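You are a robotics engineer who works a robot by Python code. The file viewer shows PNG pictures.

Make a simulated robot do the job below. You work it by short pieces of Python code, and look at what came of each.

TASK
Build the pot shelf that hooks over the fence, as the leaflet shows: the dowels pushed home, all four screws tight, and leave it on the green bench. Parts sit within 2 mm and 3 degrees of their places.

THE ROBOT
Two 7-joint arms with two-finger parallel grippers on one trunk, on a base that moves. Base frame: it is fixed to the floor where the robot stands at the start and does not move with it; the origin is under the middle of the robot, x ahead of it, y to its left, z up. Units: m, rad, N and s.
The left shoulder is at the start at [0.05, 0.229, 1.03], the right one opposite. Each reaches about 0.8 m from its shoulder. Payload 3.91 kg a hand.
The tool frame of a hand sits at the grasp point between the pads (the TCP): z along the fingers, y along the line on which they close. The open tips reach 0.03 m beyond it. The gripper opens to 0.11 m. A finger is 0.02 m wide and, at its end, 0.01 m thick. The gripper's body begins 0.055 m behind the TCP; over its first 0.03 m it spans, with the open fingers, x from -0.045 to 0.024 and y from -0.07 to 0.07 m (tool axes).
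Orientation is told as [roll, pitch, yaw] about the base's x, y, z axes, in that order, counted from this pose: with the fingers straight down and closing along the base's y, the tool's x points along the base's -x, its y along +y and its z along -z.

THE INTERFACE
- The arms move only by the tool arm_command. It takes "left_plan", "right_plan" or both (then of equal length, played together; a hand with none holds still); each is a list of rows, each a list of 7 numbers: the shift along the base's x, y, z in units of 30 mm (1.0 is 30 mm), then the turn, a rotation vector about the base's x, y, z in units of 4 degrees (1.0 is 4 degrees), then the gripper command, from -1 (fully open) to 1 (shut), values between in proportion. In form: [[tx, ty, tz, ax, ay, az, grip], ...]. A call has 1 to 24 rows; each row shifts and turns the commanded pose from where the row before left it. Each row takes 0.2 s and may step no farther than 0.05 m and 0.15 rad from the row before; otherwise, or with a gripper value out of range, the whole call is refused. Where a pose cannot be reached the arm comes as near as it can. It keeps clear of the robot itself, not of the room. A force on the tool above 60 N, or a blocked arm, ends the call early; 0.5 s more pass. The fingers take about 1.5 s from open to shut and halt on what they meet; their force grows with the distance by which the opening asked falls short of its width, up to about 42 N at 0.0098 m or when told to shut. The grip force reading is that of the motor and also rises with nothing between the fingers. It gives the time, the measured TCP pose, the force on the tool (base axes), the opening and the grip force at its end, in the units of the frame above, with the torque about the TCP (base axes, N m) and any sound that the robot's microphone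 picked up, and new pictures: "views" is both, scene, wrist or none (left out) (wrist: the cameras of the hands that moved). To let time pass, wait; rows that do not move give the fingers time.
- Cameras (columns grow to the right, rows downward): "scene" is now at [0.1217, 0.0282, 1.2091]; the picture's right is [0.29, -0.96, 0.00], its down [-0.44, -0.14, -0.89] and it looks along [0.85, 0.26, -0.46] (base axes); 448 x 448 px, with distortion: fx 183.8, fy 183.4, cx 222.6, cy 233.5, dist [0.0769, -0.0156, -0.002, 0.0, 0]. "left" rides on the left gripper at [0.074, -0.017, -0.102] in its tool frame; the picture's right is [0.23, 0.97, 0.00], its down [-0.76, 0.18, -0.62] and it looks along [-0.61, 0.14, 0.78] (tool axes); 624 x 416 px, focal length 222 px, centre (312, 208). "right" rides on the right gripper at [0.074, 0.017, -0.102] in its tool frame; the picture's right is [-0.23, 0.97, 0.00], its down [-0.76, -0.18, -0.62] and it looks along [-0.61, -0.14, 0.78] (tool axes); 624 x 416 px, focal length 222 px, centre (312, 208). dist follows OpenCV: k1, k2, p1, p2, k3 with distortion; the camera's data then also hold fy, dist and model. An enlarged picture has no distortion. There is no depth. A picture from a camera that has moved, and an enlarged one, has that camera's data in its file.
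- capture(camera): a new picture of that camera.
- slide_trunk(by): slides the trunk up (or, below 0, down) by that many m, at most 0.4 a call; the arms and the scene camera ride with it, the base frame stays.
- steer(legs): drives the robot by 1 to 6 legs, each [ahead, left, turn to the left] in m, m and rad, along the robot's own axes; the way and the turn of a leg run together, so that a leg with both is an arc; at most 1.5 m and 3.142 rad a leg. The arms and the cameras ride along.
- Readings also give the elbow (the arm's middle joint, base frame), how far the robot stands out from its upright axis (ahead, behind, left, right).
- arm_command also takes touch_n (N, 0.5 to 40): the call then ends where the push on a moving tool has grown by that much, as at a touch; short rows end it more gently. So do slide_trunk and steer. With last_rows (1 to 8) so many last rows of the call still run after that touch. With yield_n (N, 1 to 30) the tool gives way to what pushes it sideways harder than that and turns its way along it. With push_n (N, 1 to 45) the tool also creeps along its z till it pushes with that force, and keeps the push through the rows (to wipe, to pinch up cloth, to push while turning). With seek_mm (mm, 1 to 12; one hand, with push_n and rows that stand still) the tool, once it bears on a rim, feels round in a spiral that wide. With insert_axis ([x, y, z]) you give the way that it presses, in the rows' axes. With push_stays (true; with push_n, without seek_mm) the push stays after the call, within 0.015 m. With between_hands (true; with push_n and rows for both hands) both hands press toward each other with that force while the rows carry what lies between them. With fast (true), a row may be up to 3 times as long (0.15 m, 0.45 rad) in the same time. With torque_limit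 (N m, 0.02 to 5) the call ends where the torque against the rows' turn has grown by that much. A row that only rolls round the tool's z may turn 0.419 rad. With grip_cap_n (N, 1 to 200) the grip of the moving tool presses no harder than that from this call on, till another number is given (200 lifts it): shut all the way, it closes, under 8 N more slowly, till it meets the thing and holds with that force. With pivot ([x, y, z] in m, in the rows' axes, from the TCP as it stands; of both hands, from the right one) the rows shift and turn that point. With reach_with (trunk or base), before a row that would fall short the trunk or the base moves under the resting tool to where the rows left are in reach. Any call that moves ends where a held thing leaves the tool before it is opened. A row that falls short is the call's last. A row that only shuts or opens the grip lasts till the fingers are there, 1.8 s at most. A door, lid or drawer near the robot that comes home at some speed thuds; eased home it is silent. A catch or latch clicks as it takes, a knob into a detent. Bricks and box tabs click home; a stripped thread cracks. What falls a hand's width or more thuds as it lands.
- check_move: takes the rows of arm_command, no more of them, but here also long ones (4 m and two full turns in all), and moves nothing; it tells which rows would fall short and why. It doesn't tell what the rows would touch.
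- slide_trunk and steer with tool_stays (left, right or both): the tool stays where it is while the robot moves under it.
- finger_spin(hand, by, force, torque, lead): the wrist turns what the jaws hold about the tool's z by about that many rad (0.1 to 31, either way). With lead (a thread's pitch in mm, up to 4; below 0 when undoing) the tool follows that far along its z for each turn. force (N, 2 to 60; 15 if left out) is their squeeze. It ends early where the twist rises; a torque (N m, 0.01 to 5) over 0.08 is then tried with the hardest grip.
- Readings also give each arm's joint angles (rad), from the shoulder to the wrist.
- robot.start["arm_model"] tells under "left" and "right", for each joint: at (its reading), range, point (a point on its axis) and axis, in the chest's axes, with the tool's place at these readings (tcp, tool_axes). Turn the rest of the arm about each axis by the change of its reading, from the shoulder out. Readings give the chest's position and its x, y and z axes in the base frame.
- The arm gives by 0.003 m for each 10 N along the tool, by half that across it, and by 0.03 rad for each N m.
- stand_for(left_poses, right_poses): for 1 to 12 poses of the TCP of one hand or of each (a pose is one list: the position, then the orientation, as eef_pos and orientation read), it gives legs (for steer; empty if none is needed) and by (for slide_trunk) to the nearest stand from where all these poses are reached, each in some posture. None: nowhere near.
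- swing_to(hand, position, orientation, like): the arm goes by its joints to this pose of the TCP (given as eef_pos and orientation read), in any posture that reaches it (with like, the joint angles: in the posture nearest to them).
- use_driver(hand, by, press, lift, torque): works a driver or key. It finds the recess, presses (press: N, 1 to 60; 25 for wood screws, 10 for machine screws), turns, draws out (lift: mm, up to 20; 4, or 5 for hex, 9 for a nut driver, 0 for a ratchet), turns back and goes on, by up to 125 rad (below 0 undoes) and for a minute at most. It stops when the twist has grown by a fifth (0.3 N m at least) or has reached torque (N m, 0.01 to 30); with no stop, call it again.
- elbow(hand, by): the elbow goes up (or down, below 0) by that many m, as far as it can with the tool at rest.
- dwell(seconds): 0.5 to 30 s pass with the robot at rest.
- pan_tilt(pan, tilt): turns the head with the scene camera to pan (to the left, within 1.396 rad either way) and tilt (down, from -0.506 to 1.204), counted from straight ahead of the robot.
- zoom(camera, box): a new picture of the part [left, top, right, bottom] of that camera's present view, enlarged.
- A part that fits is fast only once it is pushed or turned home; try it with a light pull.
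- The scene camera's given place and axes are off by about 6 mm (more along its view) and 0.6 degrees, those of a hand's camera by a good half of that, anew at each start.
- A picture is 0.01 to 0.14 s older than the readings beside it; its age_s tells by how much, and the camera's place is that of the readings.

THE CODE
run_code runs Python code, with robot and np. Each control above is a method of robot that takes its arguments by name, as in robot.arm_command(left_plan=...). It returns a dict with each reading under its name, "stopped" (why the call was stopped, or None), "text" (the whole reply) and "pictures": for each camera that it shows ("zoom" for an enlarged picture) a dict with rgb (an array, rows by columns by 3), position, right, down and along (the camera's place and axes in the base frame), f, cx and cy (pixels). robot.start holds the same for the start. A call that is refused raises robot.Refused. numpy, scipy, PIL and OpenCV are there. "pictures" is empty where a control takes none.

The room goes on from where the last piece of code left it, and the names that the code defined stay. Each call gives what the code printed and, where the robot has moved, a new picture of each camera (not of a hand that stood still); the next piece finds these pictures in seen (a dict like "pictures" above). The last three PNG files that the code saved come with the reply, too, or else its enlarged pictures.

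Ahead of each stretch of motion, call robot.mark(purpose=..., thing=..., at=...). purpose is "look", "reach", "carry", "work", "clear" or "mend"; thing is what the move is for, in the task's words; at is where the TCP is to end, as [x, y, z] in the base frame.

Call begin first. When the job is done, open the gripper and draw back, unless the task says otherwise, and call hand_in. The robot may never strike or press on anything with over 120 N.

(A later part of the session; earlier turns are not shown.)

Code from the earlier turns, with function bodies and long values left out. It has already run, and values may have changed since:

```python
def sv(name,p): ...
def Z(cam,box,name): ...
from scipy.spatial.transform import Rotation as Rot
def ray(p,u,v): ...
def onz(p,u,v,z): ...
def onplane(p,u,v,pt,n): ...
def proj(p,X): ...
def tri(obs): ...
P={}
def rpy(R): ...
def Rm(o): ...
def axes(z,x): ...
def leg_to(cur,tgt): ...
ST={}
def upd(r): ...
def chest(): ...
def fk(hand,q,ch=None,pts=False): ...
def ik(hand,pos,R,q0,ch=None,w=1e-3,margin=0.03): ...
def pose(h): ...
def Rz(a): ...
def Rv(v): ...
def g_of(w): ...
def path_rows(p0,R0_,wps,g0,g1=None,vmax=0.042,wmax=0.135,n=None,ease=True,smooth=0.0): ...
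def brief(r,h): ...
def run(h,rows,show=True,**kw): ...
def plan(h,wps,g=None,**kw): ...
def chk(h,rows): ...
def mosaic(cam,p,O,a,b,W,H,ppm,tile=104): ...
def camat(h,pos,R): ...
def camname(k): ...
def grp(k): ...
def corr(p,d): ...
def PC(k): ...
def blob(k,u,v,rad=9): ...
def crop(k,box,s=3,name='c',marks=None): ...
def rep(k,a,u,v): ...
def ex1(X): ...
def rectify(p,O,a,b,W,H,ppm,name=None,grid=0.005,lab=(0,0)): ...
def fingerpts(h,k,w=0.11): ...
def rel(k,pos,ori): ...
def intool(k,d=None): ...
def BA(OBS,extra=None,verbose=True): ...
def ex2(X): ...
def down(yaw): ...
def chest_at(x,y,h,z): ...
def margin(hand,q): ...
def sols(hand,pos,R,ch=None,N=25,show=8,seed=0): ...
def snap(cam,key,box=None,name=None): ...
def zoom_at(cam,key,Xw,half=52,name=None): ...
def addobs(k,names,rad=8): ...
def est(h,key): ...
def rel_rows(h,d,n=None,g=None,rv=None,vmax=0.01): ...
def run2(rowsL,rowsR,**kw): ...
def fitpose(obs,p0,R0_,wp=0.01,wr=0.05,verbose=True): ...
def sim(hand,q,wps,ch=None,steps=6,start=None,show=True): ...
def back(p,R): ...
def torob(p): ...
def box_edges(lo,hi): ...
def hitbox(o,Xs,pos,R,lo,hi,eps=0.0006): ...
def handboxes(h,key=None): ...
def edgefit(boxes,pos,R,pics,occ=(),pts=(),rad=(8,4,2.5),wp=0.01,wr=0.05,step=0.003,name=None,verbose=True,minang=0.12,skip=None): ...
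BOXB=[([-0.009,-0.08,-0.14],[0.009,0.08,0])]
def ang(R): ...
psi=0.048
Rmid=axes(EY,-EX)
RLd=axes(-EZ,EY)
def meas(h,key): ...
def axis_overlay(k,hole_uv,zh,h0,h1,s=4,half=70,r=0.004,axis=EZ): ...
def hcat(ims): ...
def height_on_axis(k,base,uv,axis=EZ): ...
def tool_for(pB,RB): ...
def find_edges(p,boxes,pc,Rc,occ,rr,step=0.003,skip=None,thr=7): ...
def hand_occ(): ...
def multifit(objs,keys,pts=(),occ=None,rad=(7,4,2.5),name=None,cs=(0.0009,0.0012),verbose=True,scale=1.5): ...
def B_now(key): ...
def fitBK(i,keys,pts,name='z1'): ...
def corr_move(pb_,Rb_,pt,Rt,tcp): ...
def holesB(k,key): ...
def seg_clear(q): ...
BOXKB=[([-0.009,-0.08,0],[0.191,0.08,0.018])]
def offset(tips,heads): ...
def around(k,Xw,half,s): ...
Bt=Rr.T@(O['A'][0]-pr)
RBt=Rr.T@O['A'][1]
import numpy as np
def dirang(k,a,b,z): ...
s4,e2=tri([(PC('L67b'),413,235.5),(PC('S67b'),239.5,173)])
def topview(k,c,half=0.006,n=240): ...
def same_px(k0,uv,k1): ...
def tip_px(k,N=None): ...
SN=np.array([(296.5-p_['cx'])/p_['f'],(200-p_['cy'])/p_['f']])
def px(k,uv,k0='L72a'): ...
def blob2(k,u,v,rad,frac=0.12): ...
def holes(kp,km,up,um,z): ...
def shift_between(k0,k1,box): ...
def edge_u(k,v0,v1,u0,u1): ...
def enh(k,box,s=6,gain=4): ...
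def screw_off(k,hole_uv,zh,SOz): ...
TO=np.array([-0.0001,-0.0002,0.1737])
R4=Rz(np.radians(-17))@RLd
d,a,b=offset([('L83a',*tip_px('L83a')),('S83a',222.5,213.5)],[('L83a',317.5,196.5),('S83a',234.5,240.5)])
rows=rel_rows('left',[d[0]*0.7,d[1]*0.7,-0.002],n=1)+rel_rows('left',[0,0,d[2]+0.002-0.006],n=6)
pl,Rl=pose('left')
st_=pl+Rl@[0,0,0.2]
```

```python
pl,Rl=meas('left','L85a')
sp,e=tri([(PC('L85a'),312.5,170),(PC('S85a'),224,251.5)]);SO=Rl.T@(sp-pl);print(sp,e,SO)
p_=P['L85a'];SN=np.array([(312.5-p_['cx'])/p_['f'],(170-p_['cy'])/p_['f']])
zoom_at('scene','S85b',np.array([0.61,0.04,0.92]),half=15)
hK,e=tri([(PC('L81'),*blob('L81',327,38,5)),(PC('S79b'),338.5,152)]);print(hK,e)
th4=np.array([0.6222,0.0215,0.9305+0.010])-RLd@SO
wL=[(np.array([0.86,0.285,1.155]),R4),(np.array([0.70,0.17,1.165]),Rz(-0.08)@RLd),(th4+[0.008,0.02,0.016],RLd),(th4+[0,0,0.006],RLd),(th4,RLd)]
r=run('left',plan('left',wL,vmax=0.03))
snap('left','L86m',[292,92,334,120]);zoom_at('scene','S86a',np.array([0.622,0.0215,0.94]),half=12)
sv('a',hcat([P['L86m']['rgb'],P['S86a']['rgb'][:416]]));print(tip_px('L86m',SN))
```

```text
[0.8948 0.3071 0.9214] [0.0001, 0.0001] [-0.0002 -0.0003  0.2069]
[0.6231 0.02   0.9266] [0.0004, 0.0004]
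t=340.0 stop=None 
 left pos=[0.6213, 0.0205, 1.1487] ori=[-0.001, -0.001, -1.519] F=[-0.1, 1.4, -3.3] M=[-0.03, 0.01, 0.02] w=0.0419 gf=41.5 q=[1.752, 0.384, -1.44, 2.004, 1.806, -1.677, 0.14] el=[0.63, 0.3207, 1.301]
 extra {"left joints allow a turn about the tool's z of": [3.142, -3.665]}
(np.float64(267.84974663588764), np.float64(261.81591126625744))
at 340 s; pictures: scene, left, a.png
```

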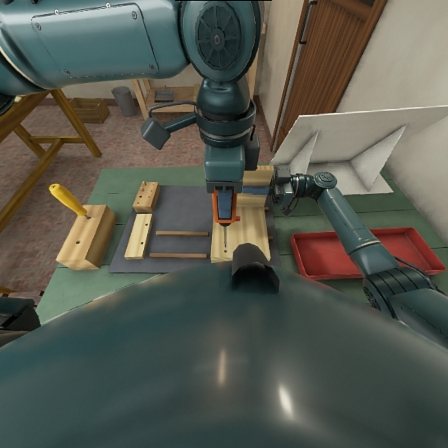

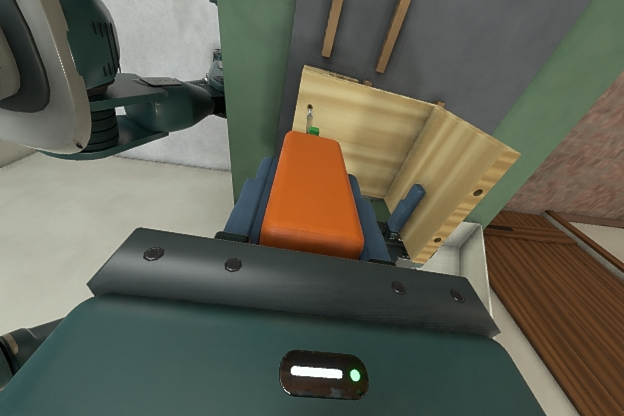

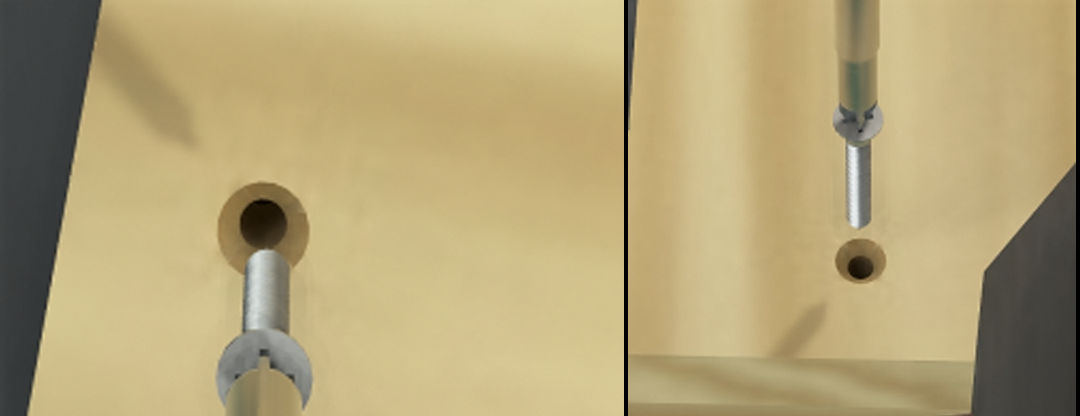

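```python
d,a,b=offset([('L86m',*tip_px('L86m',SN)),('S86a',231,230.5)],[('L86m',263.3,230.5),('S86a',232.5,260.5)])
z0=meas('left','L86m')[0][2]+d[2]
rows=rel_rows('left',[d[0],d[1],-0.005],n=1)+rel_rows('left',[0,0,d[2]+0.005-0.026],n=10)
r=run('left',rows,touch_n=4)
snap('left','L87m',[292,98,334,126]);zoom_at('scene','S87a',np.array([0.622,0.0215,0.94]),half=12)
sv('a',hcat([P['L87m']['rgb'],P['S87a']['rgb'][:416]]))
print('depth',z0-meas('left','L87m')[0][2])
```

```text
tip [0.624 0.02  0.937] [0.0002, 0.0002] target [0.6236 0.0198 0.927 ] [0.0001, 0.0001] target-tip mm [ -0.39  -0.17 -10.  ]
t=342.8 stop=stopped in row 11 (left hand): the force on the tool changed by as much as was asked; the commanded pose now lies on the row's line, as far along as the tool got 
 left pos=[0.6206, 0.0208, 1.1158] ori=[-0.002, -0.001, -1.519] F=[-0.4, 0.3, -1.2] M=[-0.06, 0.04, -0.02] w=0.0419 gf=41.7 q=[1.695, 0.387, -1.487, 2.032, 1.73, -1.634, 0.148] el=[0.629, 0.323, 1.2821]
 extra {"left joints allow a turn about the tool's z of": [3.142, -3.665], 'stopped in row 11 (left hand)': "the force on the tool changed by as much as was asked; the commanded pose now lies on the row's line, as far along as the tool got"}
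depth 0.022280211685788753
at 343 s; pictures: scene, left, a.png
```

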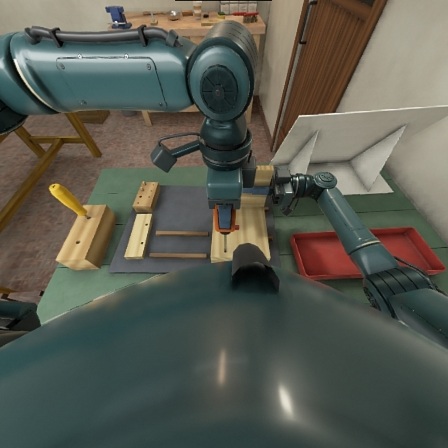

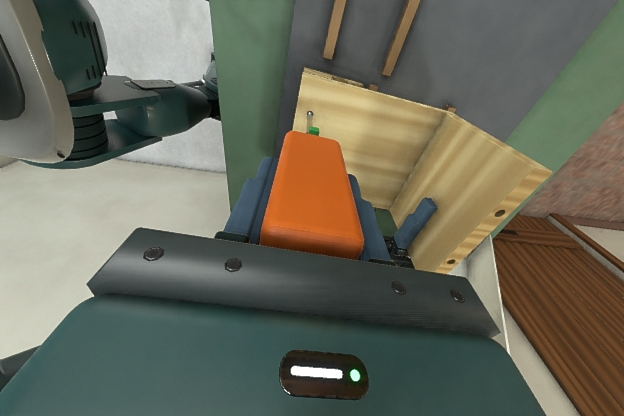

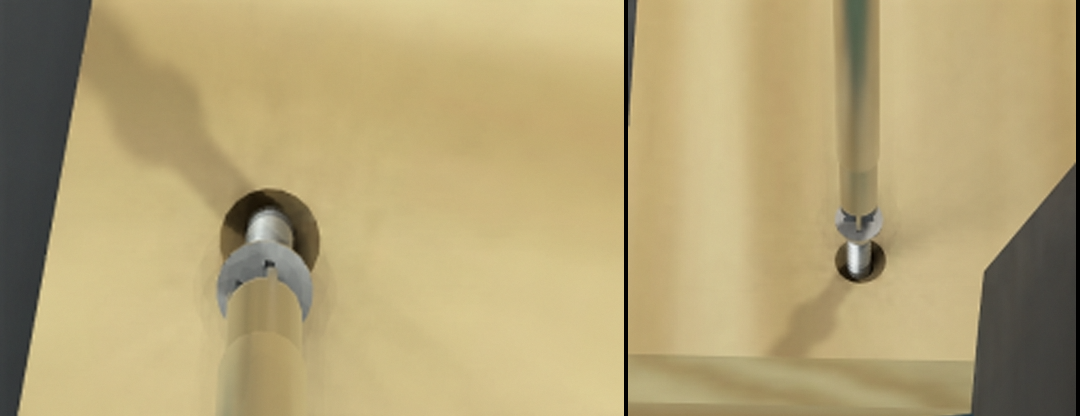

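```python
robot.mark(purpose='work',thing='fourth screw',at=[0.6206,0.0208,1.1005])
r=run('left',[[0,0,0,0,0,0,1.0]]*24,push_n=28)
snap('left','L88m',[292,98,334,126])
r=run('left',[[0,0,0,0,0,0,1.0]]*8,push_n=28)
snap('left','L89m',[292,98,334,126]);zoom_at('scene','S89a',np.array([0.622,0.0215,0.94]),half=12)
sv('a',hcat([crop('L88m',(200,225,330,355),3,None),crop('L89m',(200,225,330,355),3,None),P['S89a']['rgb']]))
```

```text
t=347.8 stop=None 
 left pos=[0.6218, 0.0206, 1.1021] ori=[0.002, 0.002, -1.508] F=[-1.2, 1.8, 22.0] M=[0.27, 0.23, 0.49] w=0.0419 gf=42.4 q=[1.667, 0.384, -1.51, 2.032, 1.693, -1.62, 0.166] el=[0.6319, 0.3201, 1.2746]
 extra {'left_mean force': [-1.33, 1.3, 20.39], 'right_mean force': [0.71, -0.49, -1.52], "left joints allow a turn about the tool's z of": [3.142, -2.793]}
t=350.3 stop=None 
 left pos=[0.6203, 0.0209, 1.0995] ori=[0.001, -0.002, -1.5] F=[-1.3, 1.6, 24.1] M=[0.21, 0.31, 0.62] w=0.0419 gf=42.2 q=[1.662, 0.389, -1.511, 2.037, 1.688, -1.614, 0.169] el=[0.6327, 0.3236, 1.2744]
 extra {'left_mean force': [-1.79, 1.37, 24.02], 'right_mean force': [1.03, -0.79, -1.84], "left joints allow a turn about the tool's z of": [3.142, -2.793]}
at 350 s; pictures: scene, right, left, a.png
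```

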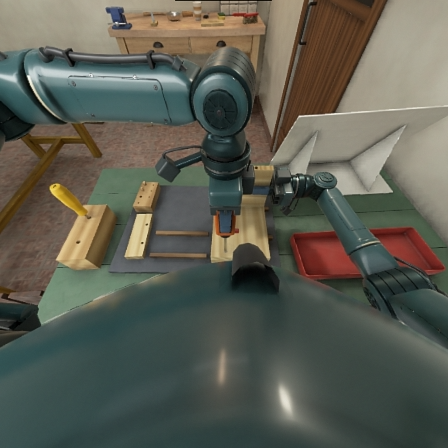

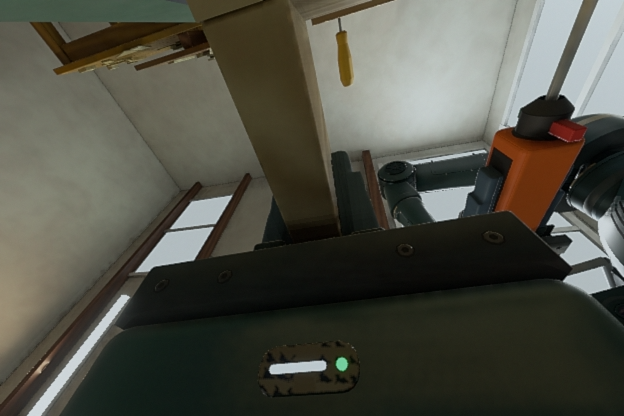

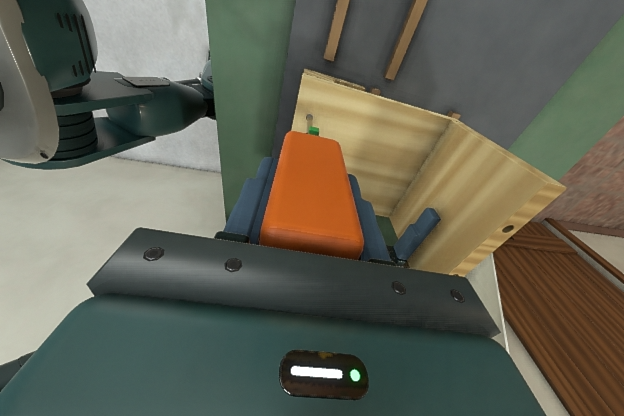

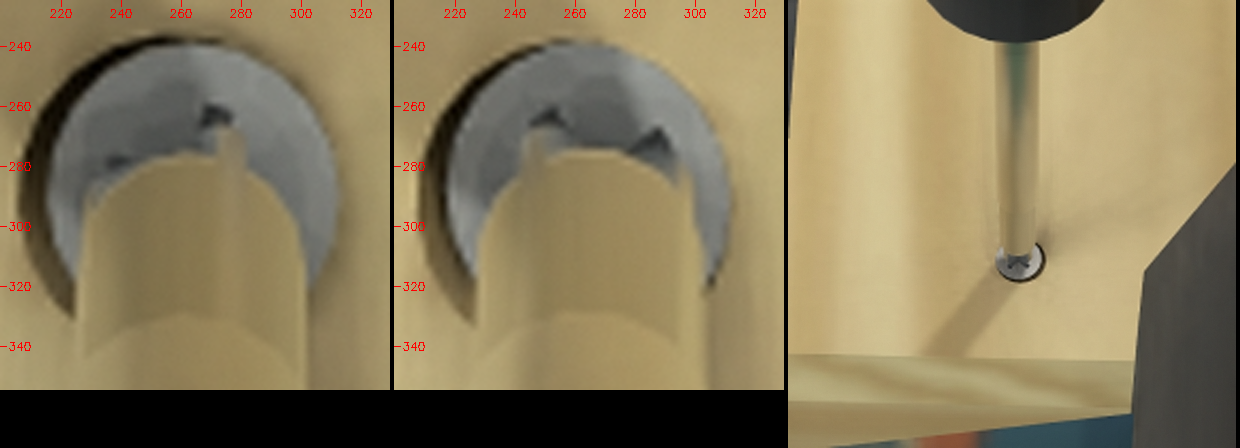

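```python
r=run('left',[[0,0,0,0,0,0,1.0]]*6,push_n=28)
snap('left','L90m',[292,98,334,126])
sv('a',hcat([crop('L89m',(200,225,330,355),3,None),crop('L90m',(200,225,330,355),3,None)]))
```

```text
t=351.7 stop=None 
 left pos=[0.6213, 0.0207, 1.1008] ori=[0.003, 0.002, -1.502] F=[-1.1, 1.6, 24.3] M=[0.26, 0.19, 0.29] w=0.0419 gf=42.2 q=[1.662, 0.384, -1.513, 2.033, 1.688, -1.616, 0.171] el=[0.6338, 0.3196, 1.276]
 extra {'left_mean force': [-1.6, 1.63, 24.42], 'right_mean force': [0.69, -0.63, -0.73], "left joints allow a turn about the tool's z of": [3.142, -2.793]}
at 352 s; pictures: scene, right, a.png
```

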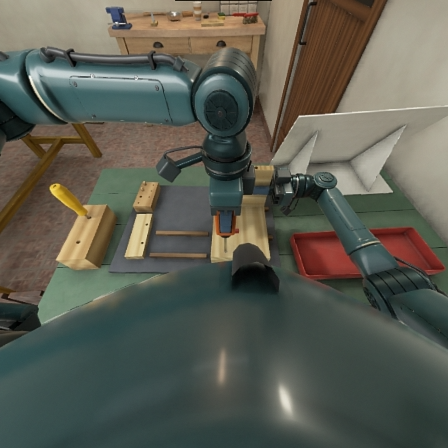

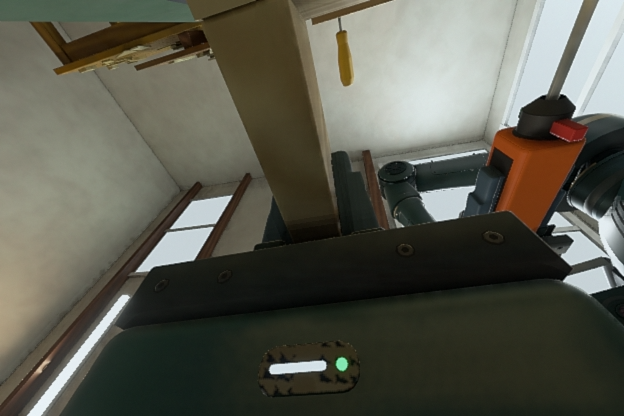

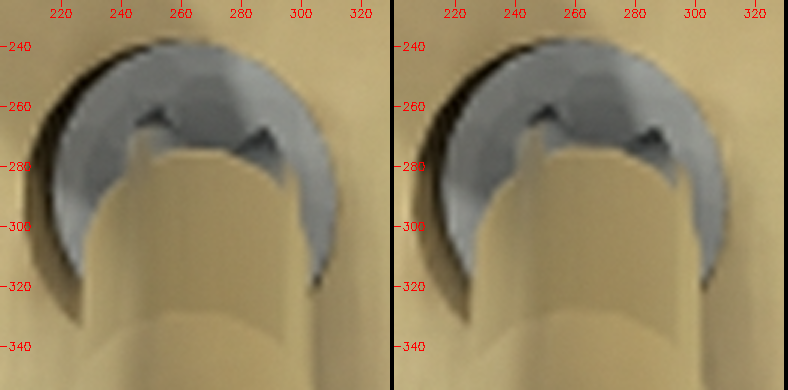

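```python
robot.mark(purpose='carry',thing='electric driver back into its stand',at=[0.6243,0.429,1.039])
r=run('left',rel_rows('left',[0,0,0.018],n=2)+rel_rows('left',[0,0,0.028],n=2))
snap('left','L91');snap('left','L91c',[301,110,319,122]);zoom_at('scene','S91a',np.array([0.622,0.0215,0.94]),half=14)
tD=np.array([0.6243,0.429,0.939])-RLd@TO
r=run('left',plan('left',[(np.array([0.623,0.36,1.138]),RLd),(tD+[0,-0.005,0.012],RLd),(tD,RLd)],vmax=0.038))
zoom_at('left','L92a',np.array([0.6243,0.429,0.933]),half=25);zoom_at('scene','S92a',np.array([0.6243,0.429,0.933]),half=16)
sv('a',hcat([P['L92a']['rgb'],P['S92a']['rgb'][:416]]));sv('b',hcat([P['L91c']['rgb'],P['S91a']['rgb'][:416]]));print(tip_px('L92a'),tip_px('L91c'))
```

```text
t=353.8 stop=None 
 left pos=[0.6227, 0.0223, 1.1335] ori=[0.001, 0.001, -1.522] F=[0.2, 0.4, -2.6] M=[-0.01, -0.02, -0.02] w=0.0419 gf=41.6 q=[1.714, 0.387, -1.449, 2.019, 1.765, -1.67, 0.145] el=[0.632, 0.323, 1.2924]
 extra {"left joints allow a turn about the tool's z of": [3.142, -3.665]}
t=356.7 stop=None 
 left pos=[0.6237, 0.4298, 1.113] ori=[0.0, -0.001, -1.524] F=[-0.4, 0.3, -3.4] M=[-0.05, 0.01, 0.0] w=0.0419 gf=41.9 q=[1.529, 1.621, -1.34, 2.04, 1.66, -1.737, -1.079] el=[0.3453, 0.5392, 1.2503]
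 extra {"left joints allow a turn about the tool's z of": [1.92, -4.014]}
(np.float64(310.8701508924047), np.float64(219.70659872754914)) (np.float64(310.5), np.float64(215.0))
at 357 s; pictures: scene, right, left, a.png, b.png
```

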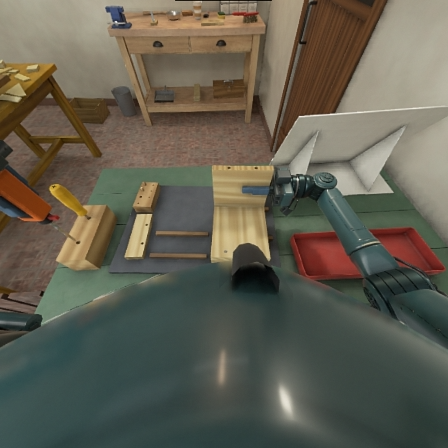

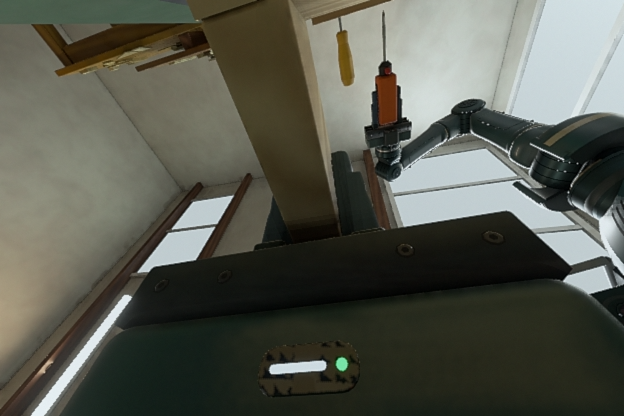

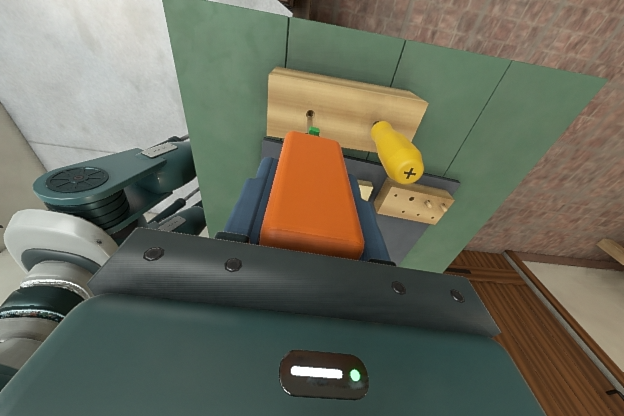

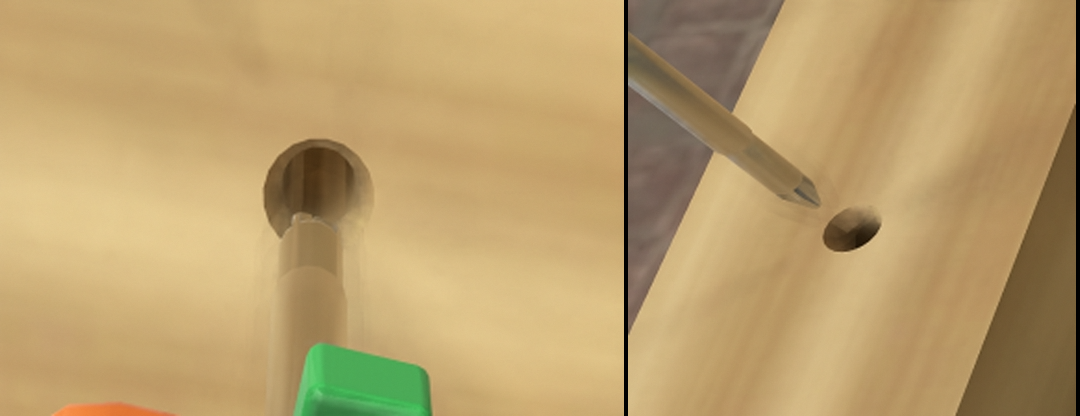

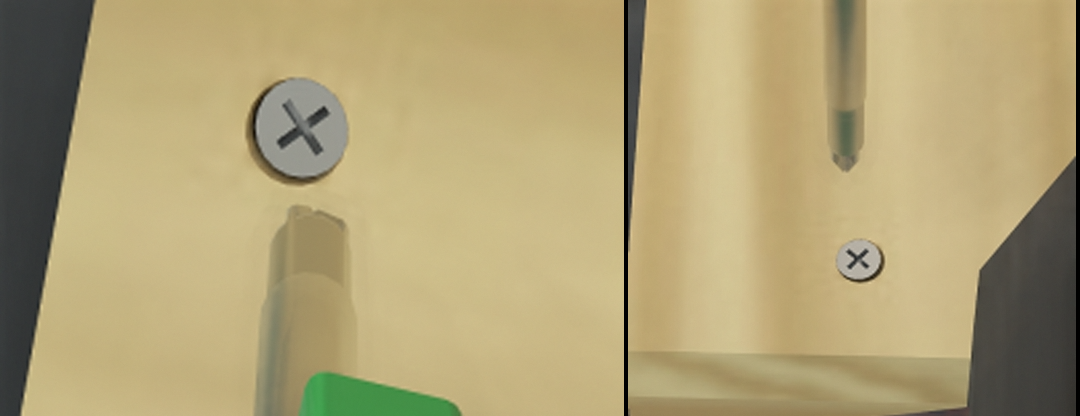

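```python
d,a,b=offset([('L92a',311,220),('S92a',192,205)],[('L92a',319,196),('S92a',224.5,228.5)])
rows=rel_rows('left',[d[0],d[1],-0.003],n=1)+rel_rows('left',[0,0,-0.066],n=10)+rel_rows('left',[0,0,-0.009],n=4)
r=run('left',rows,touch_n=4)
```

```text
tip [0.6237 0.4296 0.9388] [0.0, 0.0] target [0.6242 0.4295 0.9292] [0.0003, 0.0003] target-tip mm [ 0.55 -0.17 -9.55]
t=360.9 stop=stopped in row 15 (left hand): the force on the tool changed by as much as was asked; the commanded pose now lies on the row's line, as far along as the tool got 
 left pos=[0.6239, 0.4286, 1.0376] ori=[0.0, 0.001, -1.522] F=[-1.5, 0.3, -2.0] M=[0.01, 0.06, -0.03] w=0.0419 gf=42.1 q=[1.381, 1.63, -1.45, 2.053, 1.55, -1.504, -1.079] el=[0.3464, 0.5366, 1.2475]
 extra {"left joints allow a turn about the tool's z of": [1.92, -4.014], 'stopped in row 15 (left hand)': "the force on the tool changed by as much as was asked; the commanded pose now lies on the row's line, as far along as the tool got"}
at 361 s; pictures: scene, left
```

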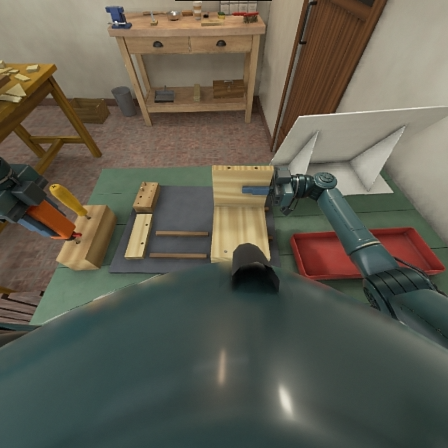

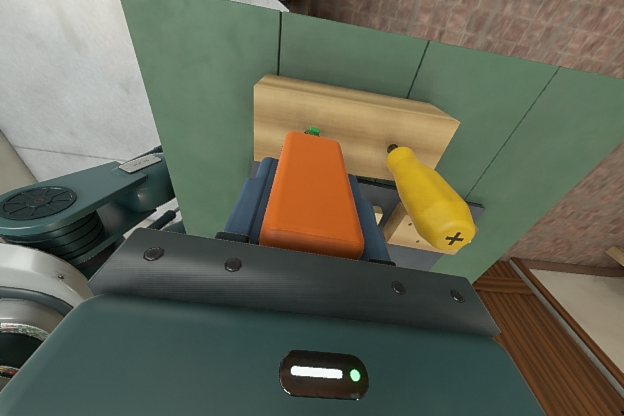

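```python
robot.mark(purpose='clear',thing='electric driver',at=[0.624,0.429,1.135])
g=g_of(0.062)
r=run('left',[[0,0,0,0,0,0,g]]*2,show=False)
p,R=pose('left')
r=run('left',plan('left',[(p+[0,0,0.097],RLd)],g=g,vmax=0.03))
snap('left','L93');snap('right','R93');snap('scene','S93')
zoom_at('scene','S93b',np.array([0.70,-0.02,0.96]),half=65)
BOXHB=[([0.155,-0.08,0.018],[0.191,0.08,0.058]),([0.111,-0.08,0.042],[0.155,0.08,0.058])]
BOXA=BOXB+BOXKB+BOXHB
pB,RB=B_now('R93')
O=multifit({'A':dict(boxes=BOXA,pos=pB,R=RB,sig=[0.003]*3+[0.02]*3)},['S93b','R93','L91','L86m'][:2],name='a')
pA,RA=O['A'];pr,Rr=meas('right','R93');print(Rot.from_matrix(RA@np.diag([-1,1,-1.])).as_rotvec(),'Bt',Rr.T@(pA-pr),Bt,Rot.from_matrix(Rr.T@RA@RBt.T).as_rotvec())
```

```text
t=363.0 stop=None 
 left pos=[0.6246, 0.4271, 1.1344] ori=[0.0, -0.001, -1.522] F=[0.3, 0.1, 0.7] M=[-0.02, -0.01, 0.0] w=0.0618 gf=0.1 q=[1.506, 1.599, -1.244, 2.023, 1.689, -1.803, -1.065] el=[0.3516, 0.5391, 1.2516]
 extra {"left joints allow a turn about the tool's z of": [1.92, -4.014]}
n 529 med 0.2 {'R93': [0.1, 0.5, -0.3, -0.4, 0.1, 0.1], 'S93': [-0.5, 0.0, 0.1, -0.1, -0.3, -0.2]}
A [ 0.7961 -0.0112  0.9299] moved [  0.6  -0.   -1.9 -12.9  -4.5   2.8] sd [0.68 0.75 0.67 1.36 2.65 1.52]
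[0.0002 0.0025 0.0457] Bt [ 0.0788 -0.0008  0.0348] [ 0.0769 -0.0001  0.0348] [-0.0027  0.0131 -0.004 ]
at 363 s; pictures: scene, left, a.png
```

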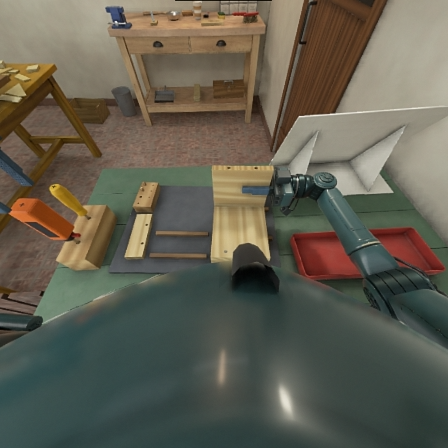

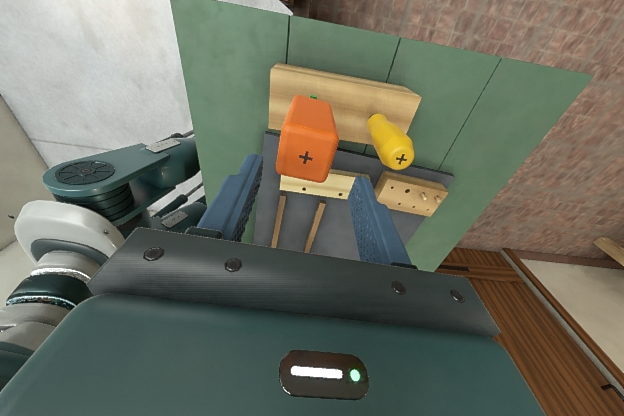

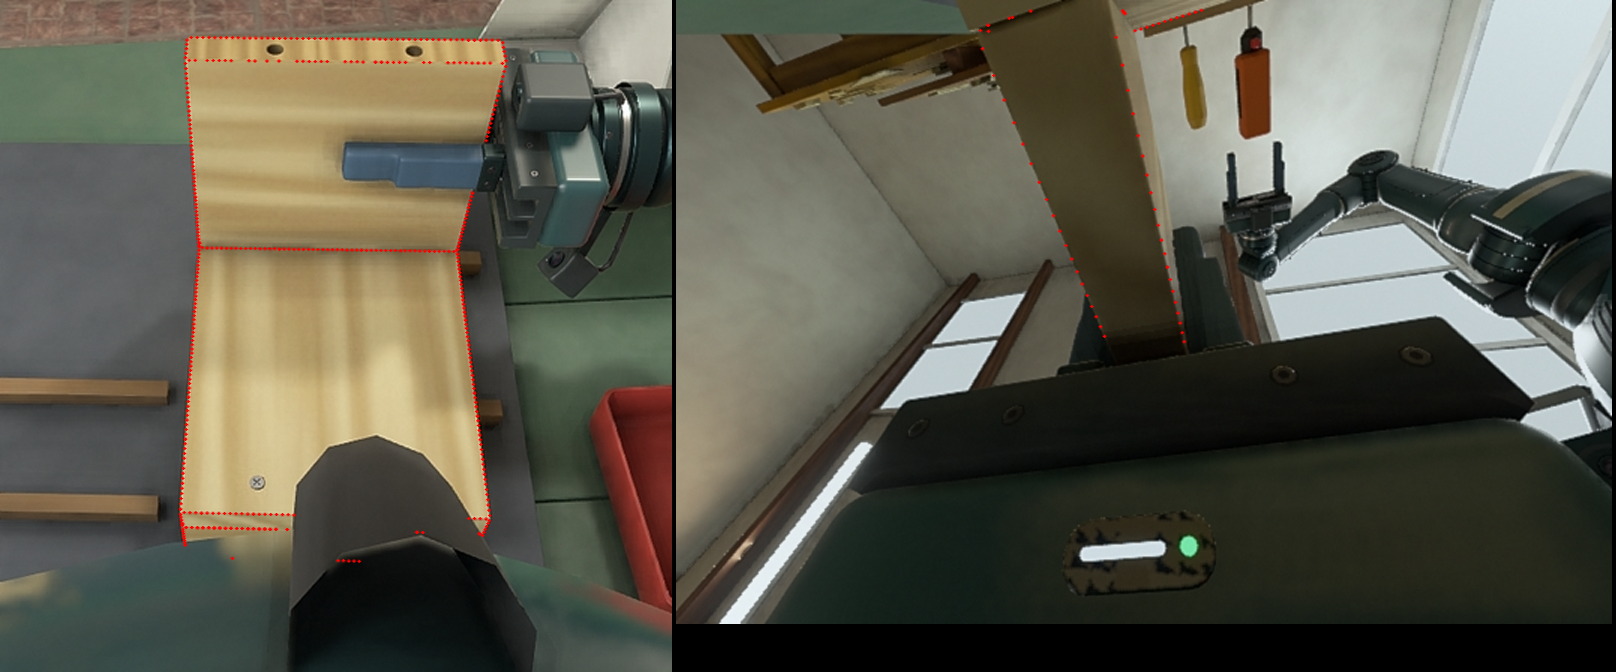

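```python
Bt=Rr.T@(pA-pr);RBt=Rr.T@RA
sl_=np.arctan2(0.04,0.12);eyv=np.array([-np.sin(psi),np.cos(psi),0])
RAs=Rv(eyv*sl_)@Rz(psi)@np.diag([-1,1,-1.])
def slantpose(xc,yc):
    return np.array([xc,yc,0.8725])-RAs@[-0.009,0,0.018]
for xc in (0.765,0.79):
    pAs=slantpose(xc,-0.02);tR,RR_=tool_for(pAs,RAs);print('xc',xc,pAs,tR)
    q=sim('right',np.array(ST['right_joint angles']),[(tR,RR_)]);print('tray',seg_clear(q))
    cam=tR+RR_@np.array([0.103,0.0094,-0.113]);print('cam corner',cam)
    RLs=Rv(eyv*sl_)@RLd;up=-RAs[:,2]
    for yy in (0.035,-0.035):
        hole=pAs+RAs@[0,yy,-0.14]
        q=sim('left',np.array([1.4,0.6,-1.65,1.3,1.45,-1.35,-0.6]),[(hole+up*0.07+[0,0.05,0],RLs),(hole+up*0.06,RLs),(hole+up*0.03,RLs)])
c=PC('S93b');print('far batten right end',onz(c,320,168,0.8836),onz(c,320,177,0.8836),'near',onz(c,334,267,0.8836),onz(c,334,278,0.8836),'mat edge',onz(c,335,190,0.8725),onz(c,347,280,0.8725))
```

```text
xc 0.765 [ 0.7622 -0.0201  0.8924] [ 0.7882 -0.0538  0.9673]
[ 0.788 -0.054  0.967] [ 0.58  0.29 -0.52  1.08  2.09 -1.34 -1.31] m 0.66 err 0.0 el [ 0.506 -0.313  1.005]
tray 0.07351602843451772
cam corner [ 0.7509 -0.1685  0.8729]
[0.827 0.068 1.092] [ 1.6   0.16 -1.52  0.85  1.79 -1.86 -0.77] m 0.15 err 0.0 el [0.647 0.251 1.256]
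[0.824 0.018 1.082] [ 1.58  0.01 -1.53  0.72  1.78 -1.83 -0.76] m 0.16 err 0.0 el [0.647 0.206 1.252]
[0.814 0.017 1.054] [ 1.54  0.05 -1.54  0.81  1.77 -1.78 -0.71] m 0.18 err 0.0 el [0.648 0.218 1.236]
[ 0.83  -0.002  1.092] [ 1.6  -0.11 -1.52  0.54  1.76 -1.86 -0.82] m 0.14 err 0.0 el [0.642 0.17  1.257]
[ 0.827 -0.052  1.082] [ 1.6  -0.37 -1.55  0.16  1.75 -1.85 -0.94] m 0.03 err 0.0035 el [0.616 0.092 1.255]
[ 0.818 -0.053  1.054] [ 1.55 -0.29 -1.56  0.35  1.76 -1.8  -0.85] m 0.03 err 0.0025 el [0.627 0.116 1.24 ]
xc 0.79 [ 0.7872 -0.0201  0.8924] [ 0.8132 -0.0538  0.9673]
[ 0.813 -0.054  0.967] [ 0.67  0.24 -0.52  0.91  2.09 -1.39 -1.36] m 0.61 err 0.0 el [ 0.53  -0.298  1.02 ]
tray 0.08012850775340755
cam corner [ 0.7759 -0.1685  0.8729]
[0.852 0.068 1.092] [ 1.6   0.03 -1.53  0.58  1.75 -1.88 -0.93] m 0.13 err 0.0 el [0.647 0.213 1.258]
[0.849 0.018 1.082] [ 1.59 -0.17 -1.55  0.33  1.74 -1.87 -0.97] m 0.13 err 0.0 el [0.638 0.152 1.254]
[0.839 0.017 1.054] [ 1.54 -0.08 -1.55  0.53  1.74 -1.81 -0.88] m 0.15 err 0.0 el [0.644 0.179 1.238]
[ 0.855 -0.002  1.092] [ 1.61 -0.29 -1.53  0.13  1.71 -1.88 -1.05] m 0.1 err 0.0076 el [0.626 0.115 1.26 ]
[ 0.852 -0.052  1.082] [ 1.59 -0.37 -1.45  0.13  1.64 -1.84 -0.98] m 0.03 err 0.0198 el [0.617 0.094 1.255]
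[ 0.843 -0.053  1.054] [ 1.55 -0.37 -1.52  0.14  1.69 -1.8  -0.97] m 0.03 err 0.0187 el [0.617 0.092 1.241]
far batten right end [ 0.8319 -0.1185  0.8836] [ 0.8198 -0.1178  0.8836] near [ 0.7121 -0.1241  0.8836] [ 0.7002 -0.1232  0.8836] mat edge [ 0.8131 -0.1347  0.8725] [ 0.7058 -0.1379  0.8725]
at 363 s; pictures: none, as the robot has not moved
```

```python
c0,C0=chest()
xc=0.77;pAs=slantpose(xc,-0.012);tR,RR_=tool_for(pAs,RAs)
RAa=Rz(psi);pAa=np.array([0.655,0.16,0.8905+0.14+0.003]);tRa,RRa=tool_for(pAa,RAa)
for dy,dth in [(-0.08,0),(-0.06,-0.08)]:
    ch=(c0+[0,dy,0],Rz(dth)@C0);print('---',dy,dth)
    q=sim('right',np.array(ST['right_joint angles']),[(tR,RR_)],ch=ch)
    q=sim('right',q,[(np.array([0.76,0.0,1.05]),Rmid),(tRa+[0,0,0.02],RRa),(tRa,RRa)],ch=ch)
    hole=pAs+RAs@[0,-0.035,-0.14]
    q=sim('left',np.array([1.4,0.6,-1.65,1.3,1.45,-1.35,-0.6]),[(np.array([0.892,0.334,0.936]),RLd),(hole+up*0.08+[0,0.1,0],RLs),(hole+up*0.065,RLs),(hole+up*0.03,RLs)],ch=ch)
print(robot.stand_for(left_poses=[list(map(float,hole+up*0.065))+list(map(float,rpy(RLs)))])['text'])
```

```text
--- -0.08 0
[ 0.793 -0.046  0.967] [ 0.62  0.13 -0.59  1.01  2.02 -1.22 -1.31] m 0.53 err 0.0 el [ 0.522 -0.342  1.005]
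[0.76 0.   1.05] [ 0.68  0.23 -0.81  1.38  2.08 -0.94  0.2 ] m 0.55 err 0.0 el [ 0.531 -0.371  1.019]
[0.657 0.125 0.975] [ 0.64  0.1  -1.23  1.37  2.26 -0.53  1.51] m 0.5 err 0.0 el [ 0.52  -0.325  1.002]
[0.657 0.125 0.955] [ 0.6   0.08 -1.2   1.3   2.28 -0.57  1.44] m 0.48 err 0.0 el [ 0.511 -0.318  0.995]
[0.892 0.334 0.936] [ 1.36  0.61 -1.58  0.56  1.59 -1.35 -1.55] m 0.53 err 0.0 el [0.6   0.305 1.191]
[0.838 0.056 1.101] [ 1.62  0.29 -1.54  0.88  1.79 -1.89 -0.88] m 0.12 err 0.0 el [0.641 0.213 1.262]
[ 0.834 -0.044  1.087] [ 1.6   0.03 -1.55  0.68  1.79 -1.85 -0.81] m 0.13 err 0.0 el [0.647 0.131 1.256]
[ 0.823 -0.045  1.054] [ 1.54  0.08 -1.56  0.8   1.78 -1.78 -0.76] m 0.17 err 0.0 el [0.648 0.146 1.238]
--- -0.06 -0.08
[ 0.793 -0.046  0.967] [ 0.68  0.07 -0.61  0.9   2.02 -1.29 -1.35] m 0.47 err 0.0 el [ 0.517 -0.322  1.016]
[0.76 0.   1.05] [ 0.71  0.17 -0.82  1.3   2.09 -1.01  0.17] m 0.49 err 0.0 el [ 0.518 -0.352  1.023]
[0.657 0.125 0.975] [ 0.64  0.07 -1.23  1.34  2.25 -0.6   1.51] m 0.47 err 0.0 el [ 0.501 -0.314  1.002]
[0.657 0.125 0.955] [ 0.61  0.05 -1.21  1.28  2.26 -0.65  1.45] m 0.45 err 0.0 el [ 0.493 -0.306  0.996]
[0.892 0.334 0.936] [ 1.35  0.8  -1.6   0.82  1.59 -1.33 -1.41] m 0.67 err 0.0 el [0.6   0.348 1.196]
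[0.838 0.056 1.101] [ 1.62  0.4  -1.55  1.    1.81 -1.87 -0.78] m 0.14 err 0.0 el [0.657 0.237 1.262]
[ 0.834 -0.044  1.087] [ 1.6   0.13 -1.55  0.81  1.81 -1.82 -0.71] m 0.15 err 0.0 el [0.666 0.155 1.256]
[ 0.823 -0.045  1.054] [ 1.54  0.17 -1.56  0.91  1.8  -1.76 -0.67] m 0.19 err 0.0 el [0.666 0.167 1.239]
legs: [[0.0, 0.0, -0.524]]
by: 0.0
at 363 s; pictures: scene
```

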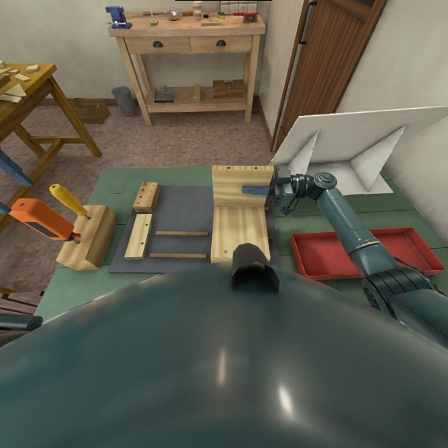

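```python
robot.mark(purpose='carry',thing='floor board, back and hook, propped for the front dowels',at=[float(x) for x in tR])
p,R=pose('right')
rows=plan('right',[(p+[-0.004,0,0.012],R),(tR+[0,0,0.014],RR_)],vmax=0.014,wmax=0.07);print(len(rows))
r=run('right',rows)
r=upd(robot.steer(legs=[[0.0,-0.075,0.0]],tool_stays='right'));brief(r,['left','right']);print(r['robot x, y, heading'],r['chest position'])
snap('right','R94');snap('scene','S94');snap('left','L94')
zoom_at('scene','S94b',np.array([0.72,-0.04,0.95]),half=70)
pB,RB=B_now('R94')
O=multifit({'A':dict(boxes=BOXA,pos=pB,R=RB,sig=[0.003]*3+[0.02]*3)},['S94b','R94'],name='a')
pA,RA=O['A'];print(Rot.from_matrix(RA@RAs.T).as_rotvec(),pA-pAs)
```

```text
7
t=365.0 stop=None 
 right pos=[0.793, -0.0465, 0.9799] ori=[1.561, -1.246, 0.048] F=[-0.2, 0.6, -7.6] M=[-0.25, -0.82, -0.01] w=0.0176 gf=41.7 q=[0.592, 0.281, -0.513, 1.098, 2.07, -1.328, -1.278] el=[0.5069, -0.3092, 1.0059]
 extra {"right joints allow a turn about the tool's z of": [4.538, -1.745]}
t=367.2 stop=None 
 left pos=[0.6235, 0.3513, 1.1321] ori=[0.0, -0.001, -1.524] F=[-0.2, 0.5, 0.1] M=[-0.02, -0.02, 0.0] w=0.0618 gf=0.1 q=[1.504, 1.599, -1.246, 2.025, 1.688, -1.801, -1.065] el=[0.3537, 0.4593, 1.2527]
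 right pos=[0.7945, -0.0467, 0.978] ori=[1.56, -1.245, 0.05] F=[1.2, 0.1, -6.4] M=[-0.23, -0.84, 0.01] w=0.0176 gf=41.8 q=[0.627, 0.148, -0.588, 1.052, 2.019, -1.211, -1.278] el=[0.5213, -0.3406, 1.0037]
[0.2827, -0.0763, -0.016] [0.283, -0.0748, 1.2463]
n 556 med 0.18 {'R94': [-0.8, 1.2, -0.6, 0.1, 0.3, 0.1], 'S94': [-1.2, 0.9, -0.5, -1.0, -0.9, 0.2]}
A [ 0.7676 -0.0124  0.9036] moved [ 0.1  0.3  0.5 -0.8 -7.6 -3.6] sd [0.69 0.77 0.67 1.55 2.17 1.47]
[-0.0041 -0.009  -0.0071] [ 0.0005 -0.0003  0.0112]
at 367 s; pictures: scene, right, left, a.png
```

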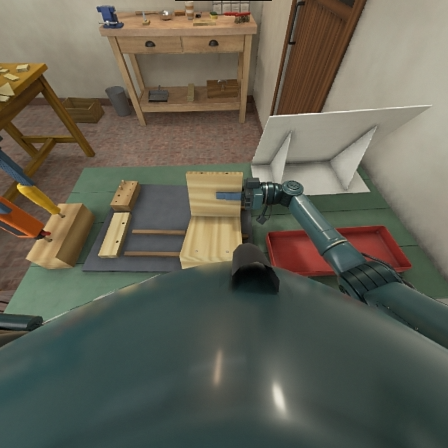

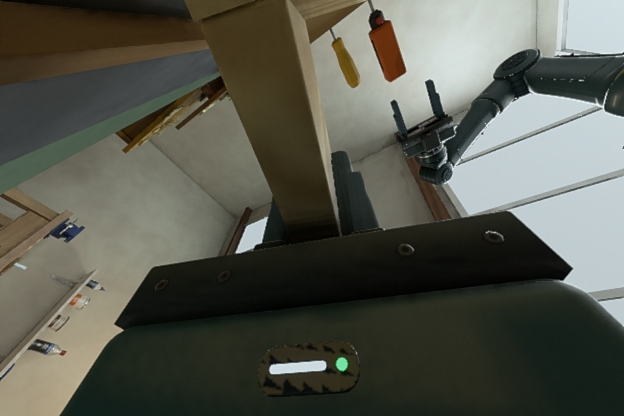

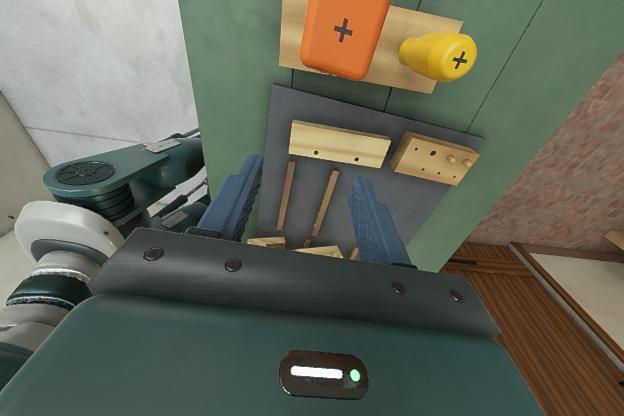

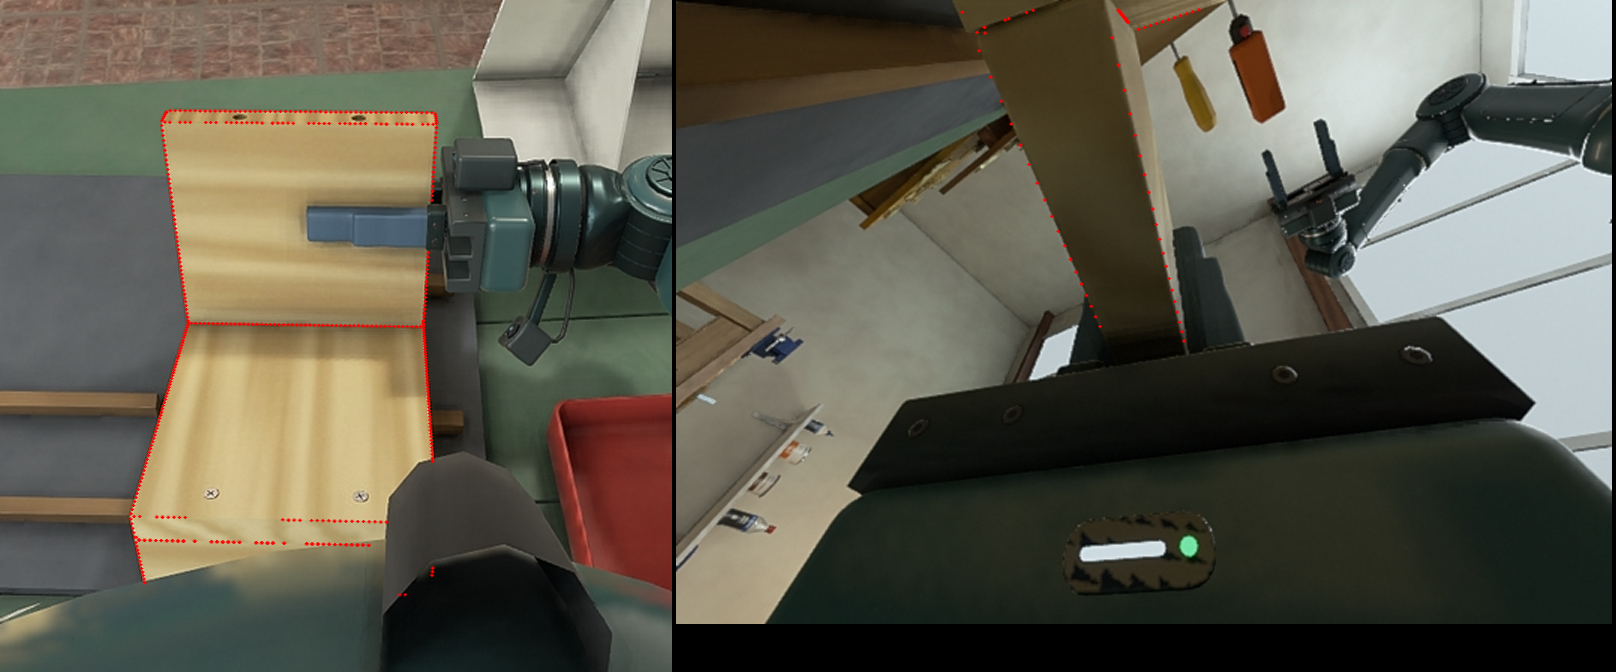

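```python
r=run('right',rel_rows('right',[0,0,-0.018],n=7,rv=[0.003,0,0]),touch_n=8)
r=upd(robot.dwell(seconds=0.5));print(r['right_mean force'],r['right_moment'])
snap('right','R95');snap('scene','S95')
zoom_at('scene','S95b',np.array([0.72,-0.04,0.95]),half=70)
pB,RB=B_now('R95')
O=multifit({'A':dict(boxes=BOXA,pos=pB,R=RB,sig=[0.003]*3+[0.02]*3)},['S95b','R95'],name='a')
pA,RA=O['A'];print(Rot.from_matrix(RA@RAs.T).as_rotvec(),pA-pAs,[(pA+RA@v)[2].round(4) for v in ([-0.009,0.08,0.018],[-0.009,-0.08,0.018],[0.111,0.08,0.058],[0.111,-0.08,0.058])])
zoom_at('scene','S95c',np.array([0.877,0.333,0.912]),half=14);zoom_at('left','L95c',np.array([0.877,0.333,0.912]),half=25)
sv('b',hcat([P['L95c']['rgb'],P['S95c']['rgb'][:416]]))
```

```text
t=369.3 stop=stopped in row 7 (right hand): the force on the tool changed by as much as was asked; the commanded pose now lies on the row's line, as far along as the tool got 
 right pos=[0.7934, -0.0471, 0.966] ori=[1.574, -1.239, 0.038] F=[-0.9, 0.1, -3.2] M=[-0.24, -0.64, 0.0] w=0.0176 gf=41.9 q=[0.625, 0.131, -0.579, 0.998, 2.021, -1.234, -1.318] el=[0.5216, -0.3416, 1.0052]
 extra {"right joints allow a turn about the tool's z of": [4.538, -1.745], 'stopped in row 7 (right hand)': "the force on the tool changed by as much as was asked; the commanded pose now lies on the row's line, as far along as the tool got"}
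[-0.59, -1.02, -3.27] [-0.14, -0.63, -0.02]
n 544 med 0.18 {'R95': [-0.2, 1.1, -0.4, -0.0, 0.2, -0.0], 'S95': [-1.0, 0.6, 0.1, -0.9, -1.0, 0.1]}
A [ 0.7674 -0.0129  0.891 ] moved [ 0.5  0.1  0.1 -1.1 -7.6 -1.6] sd [0.69 0.77 0.67 1.57 2.28 1.51]
[ 0.0003 -0.0025 -0.005 ] [ 0.0002 -0.0008 -0.0015] [np.float64(0.871), np.float64(0.871), np.float64(0.8707), np.float64(0.8707)]
at 370 s; pictures: scene, right, a.png, b.png
```

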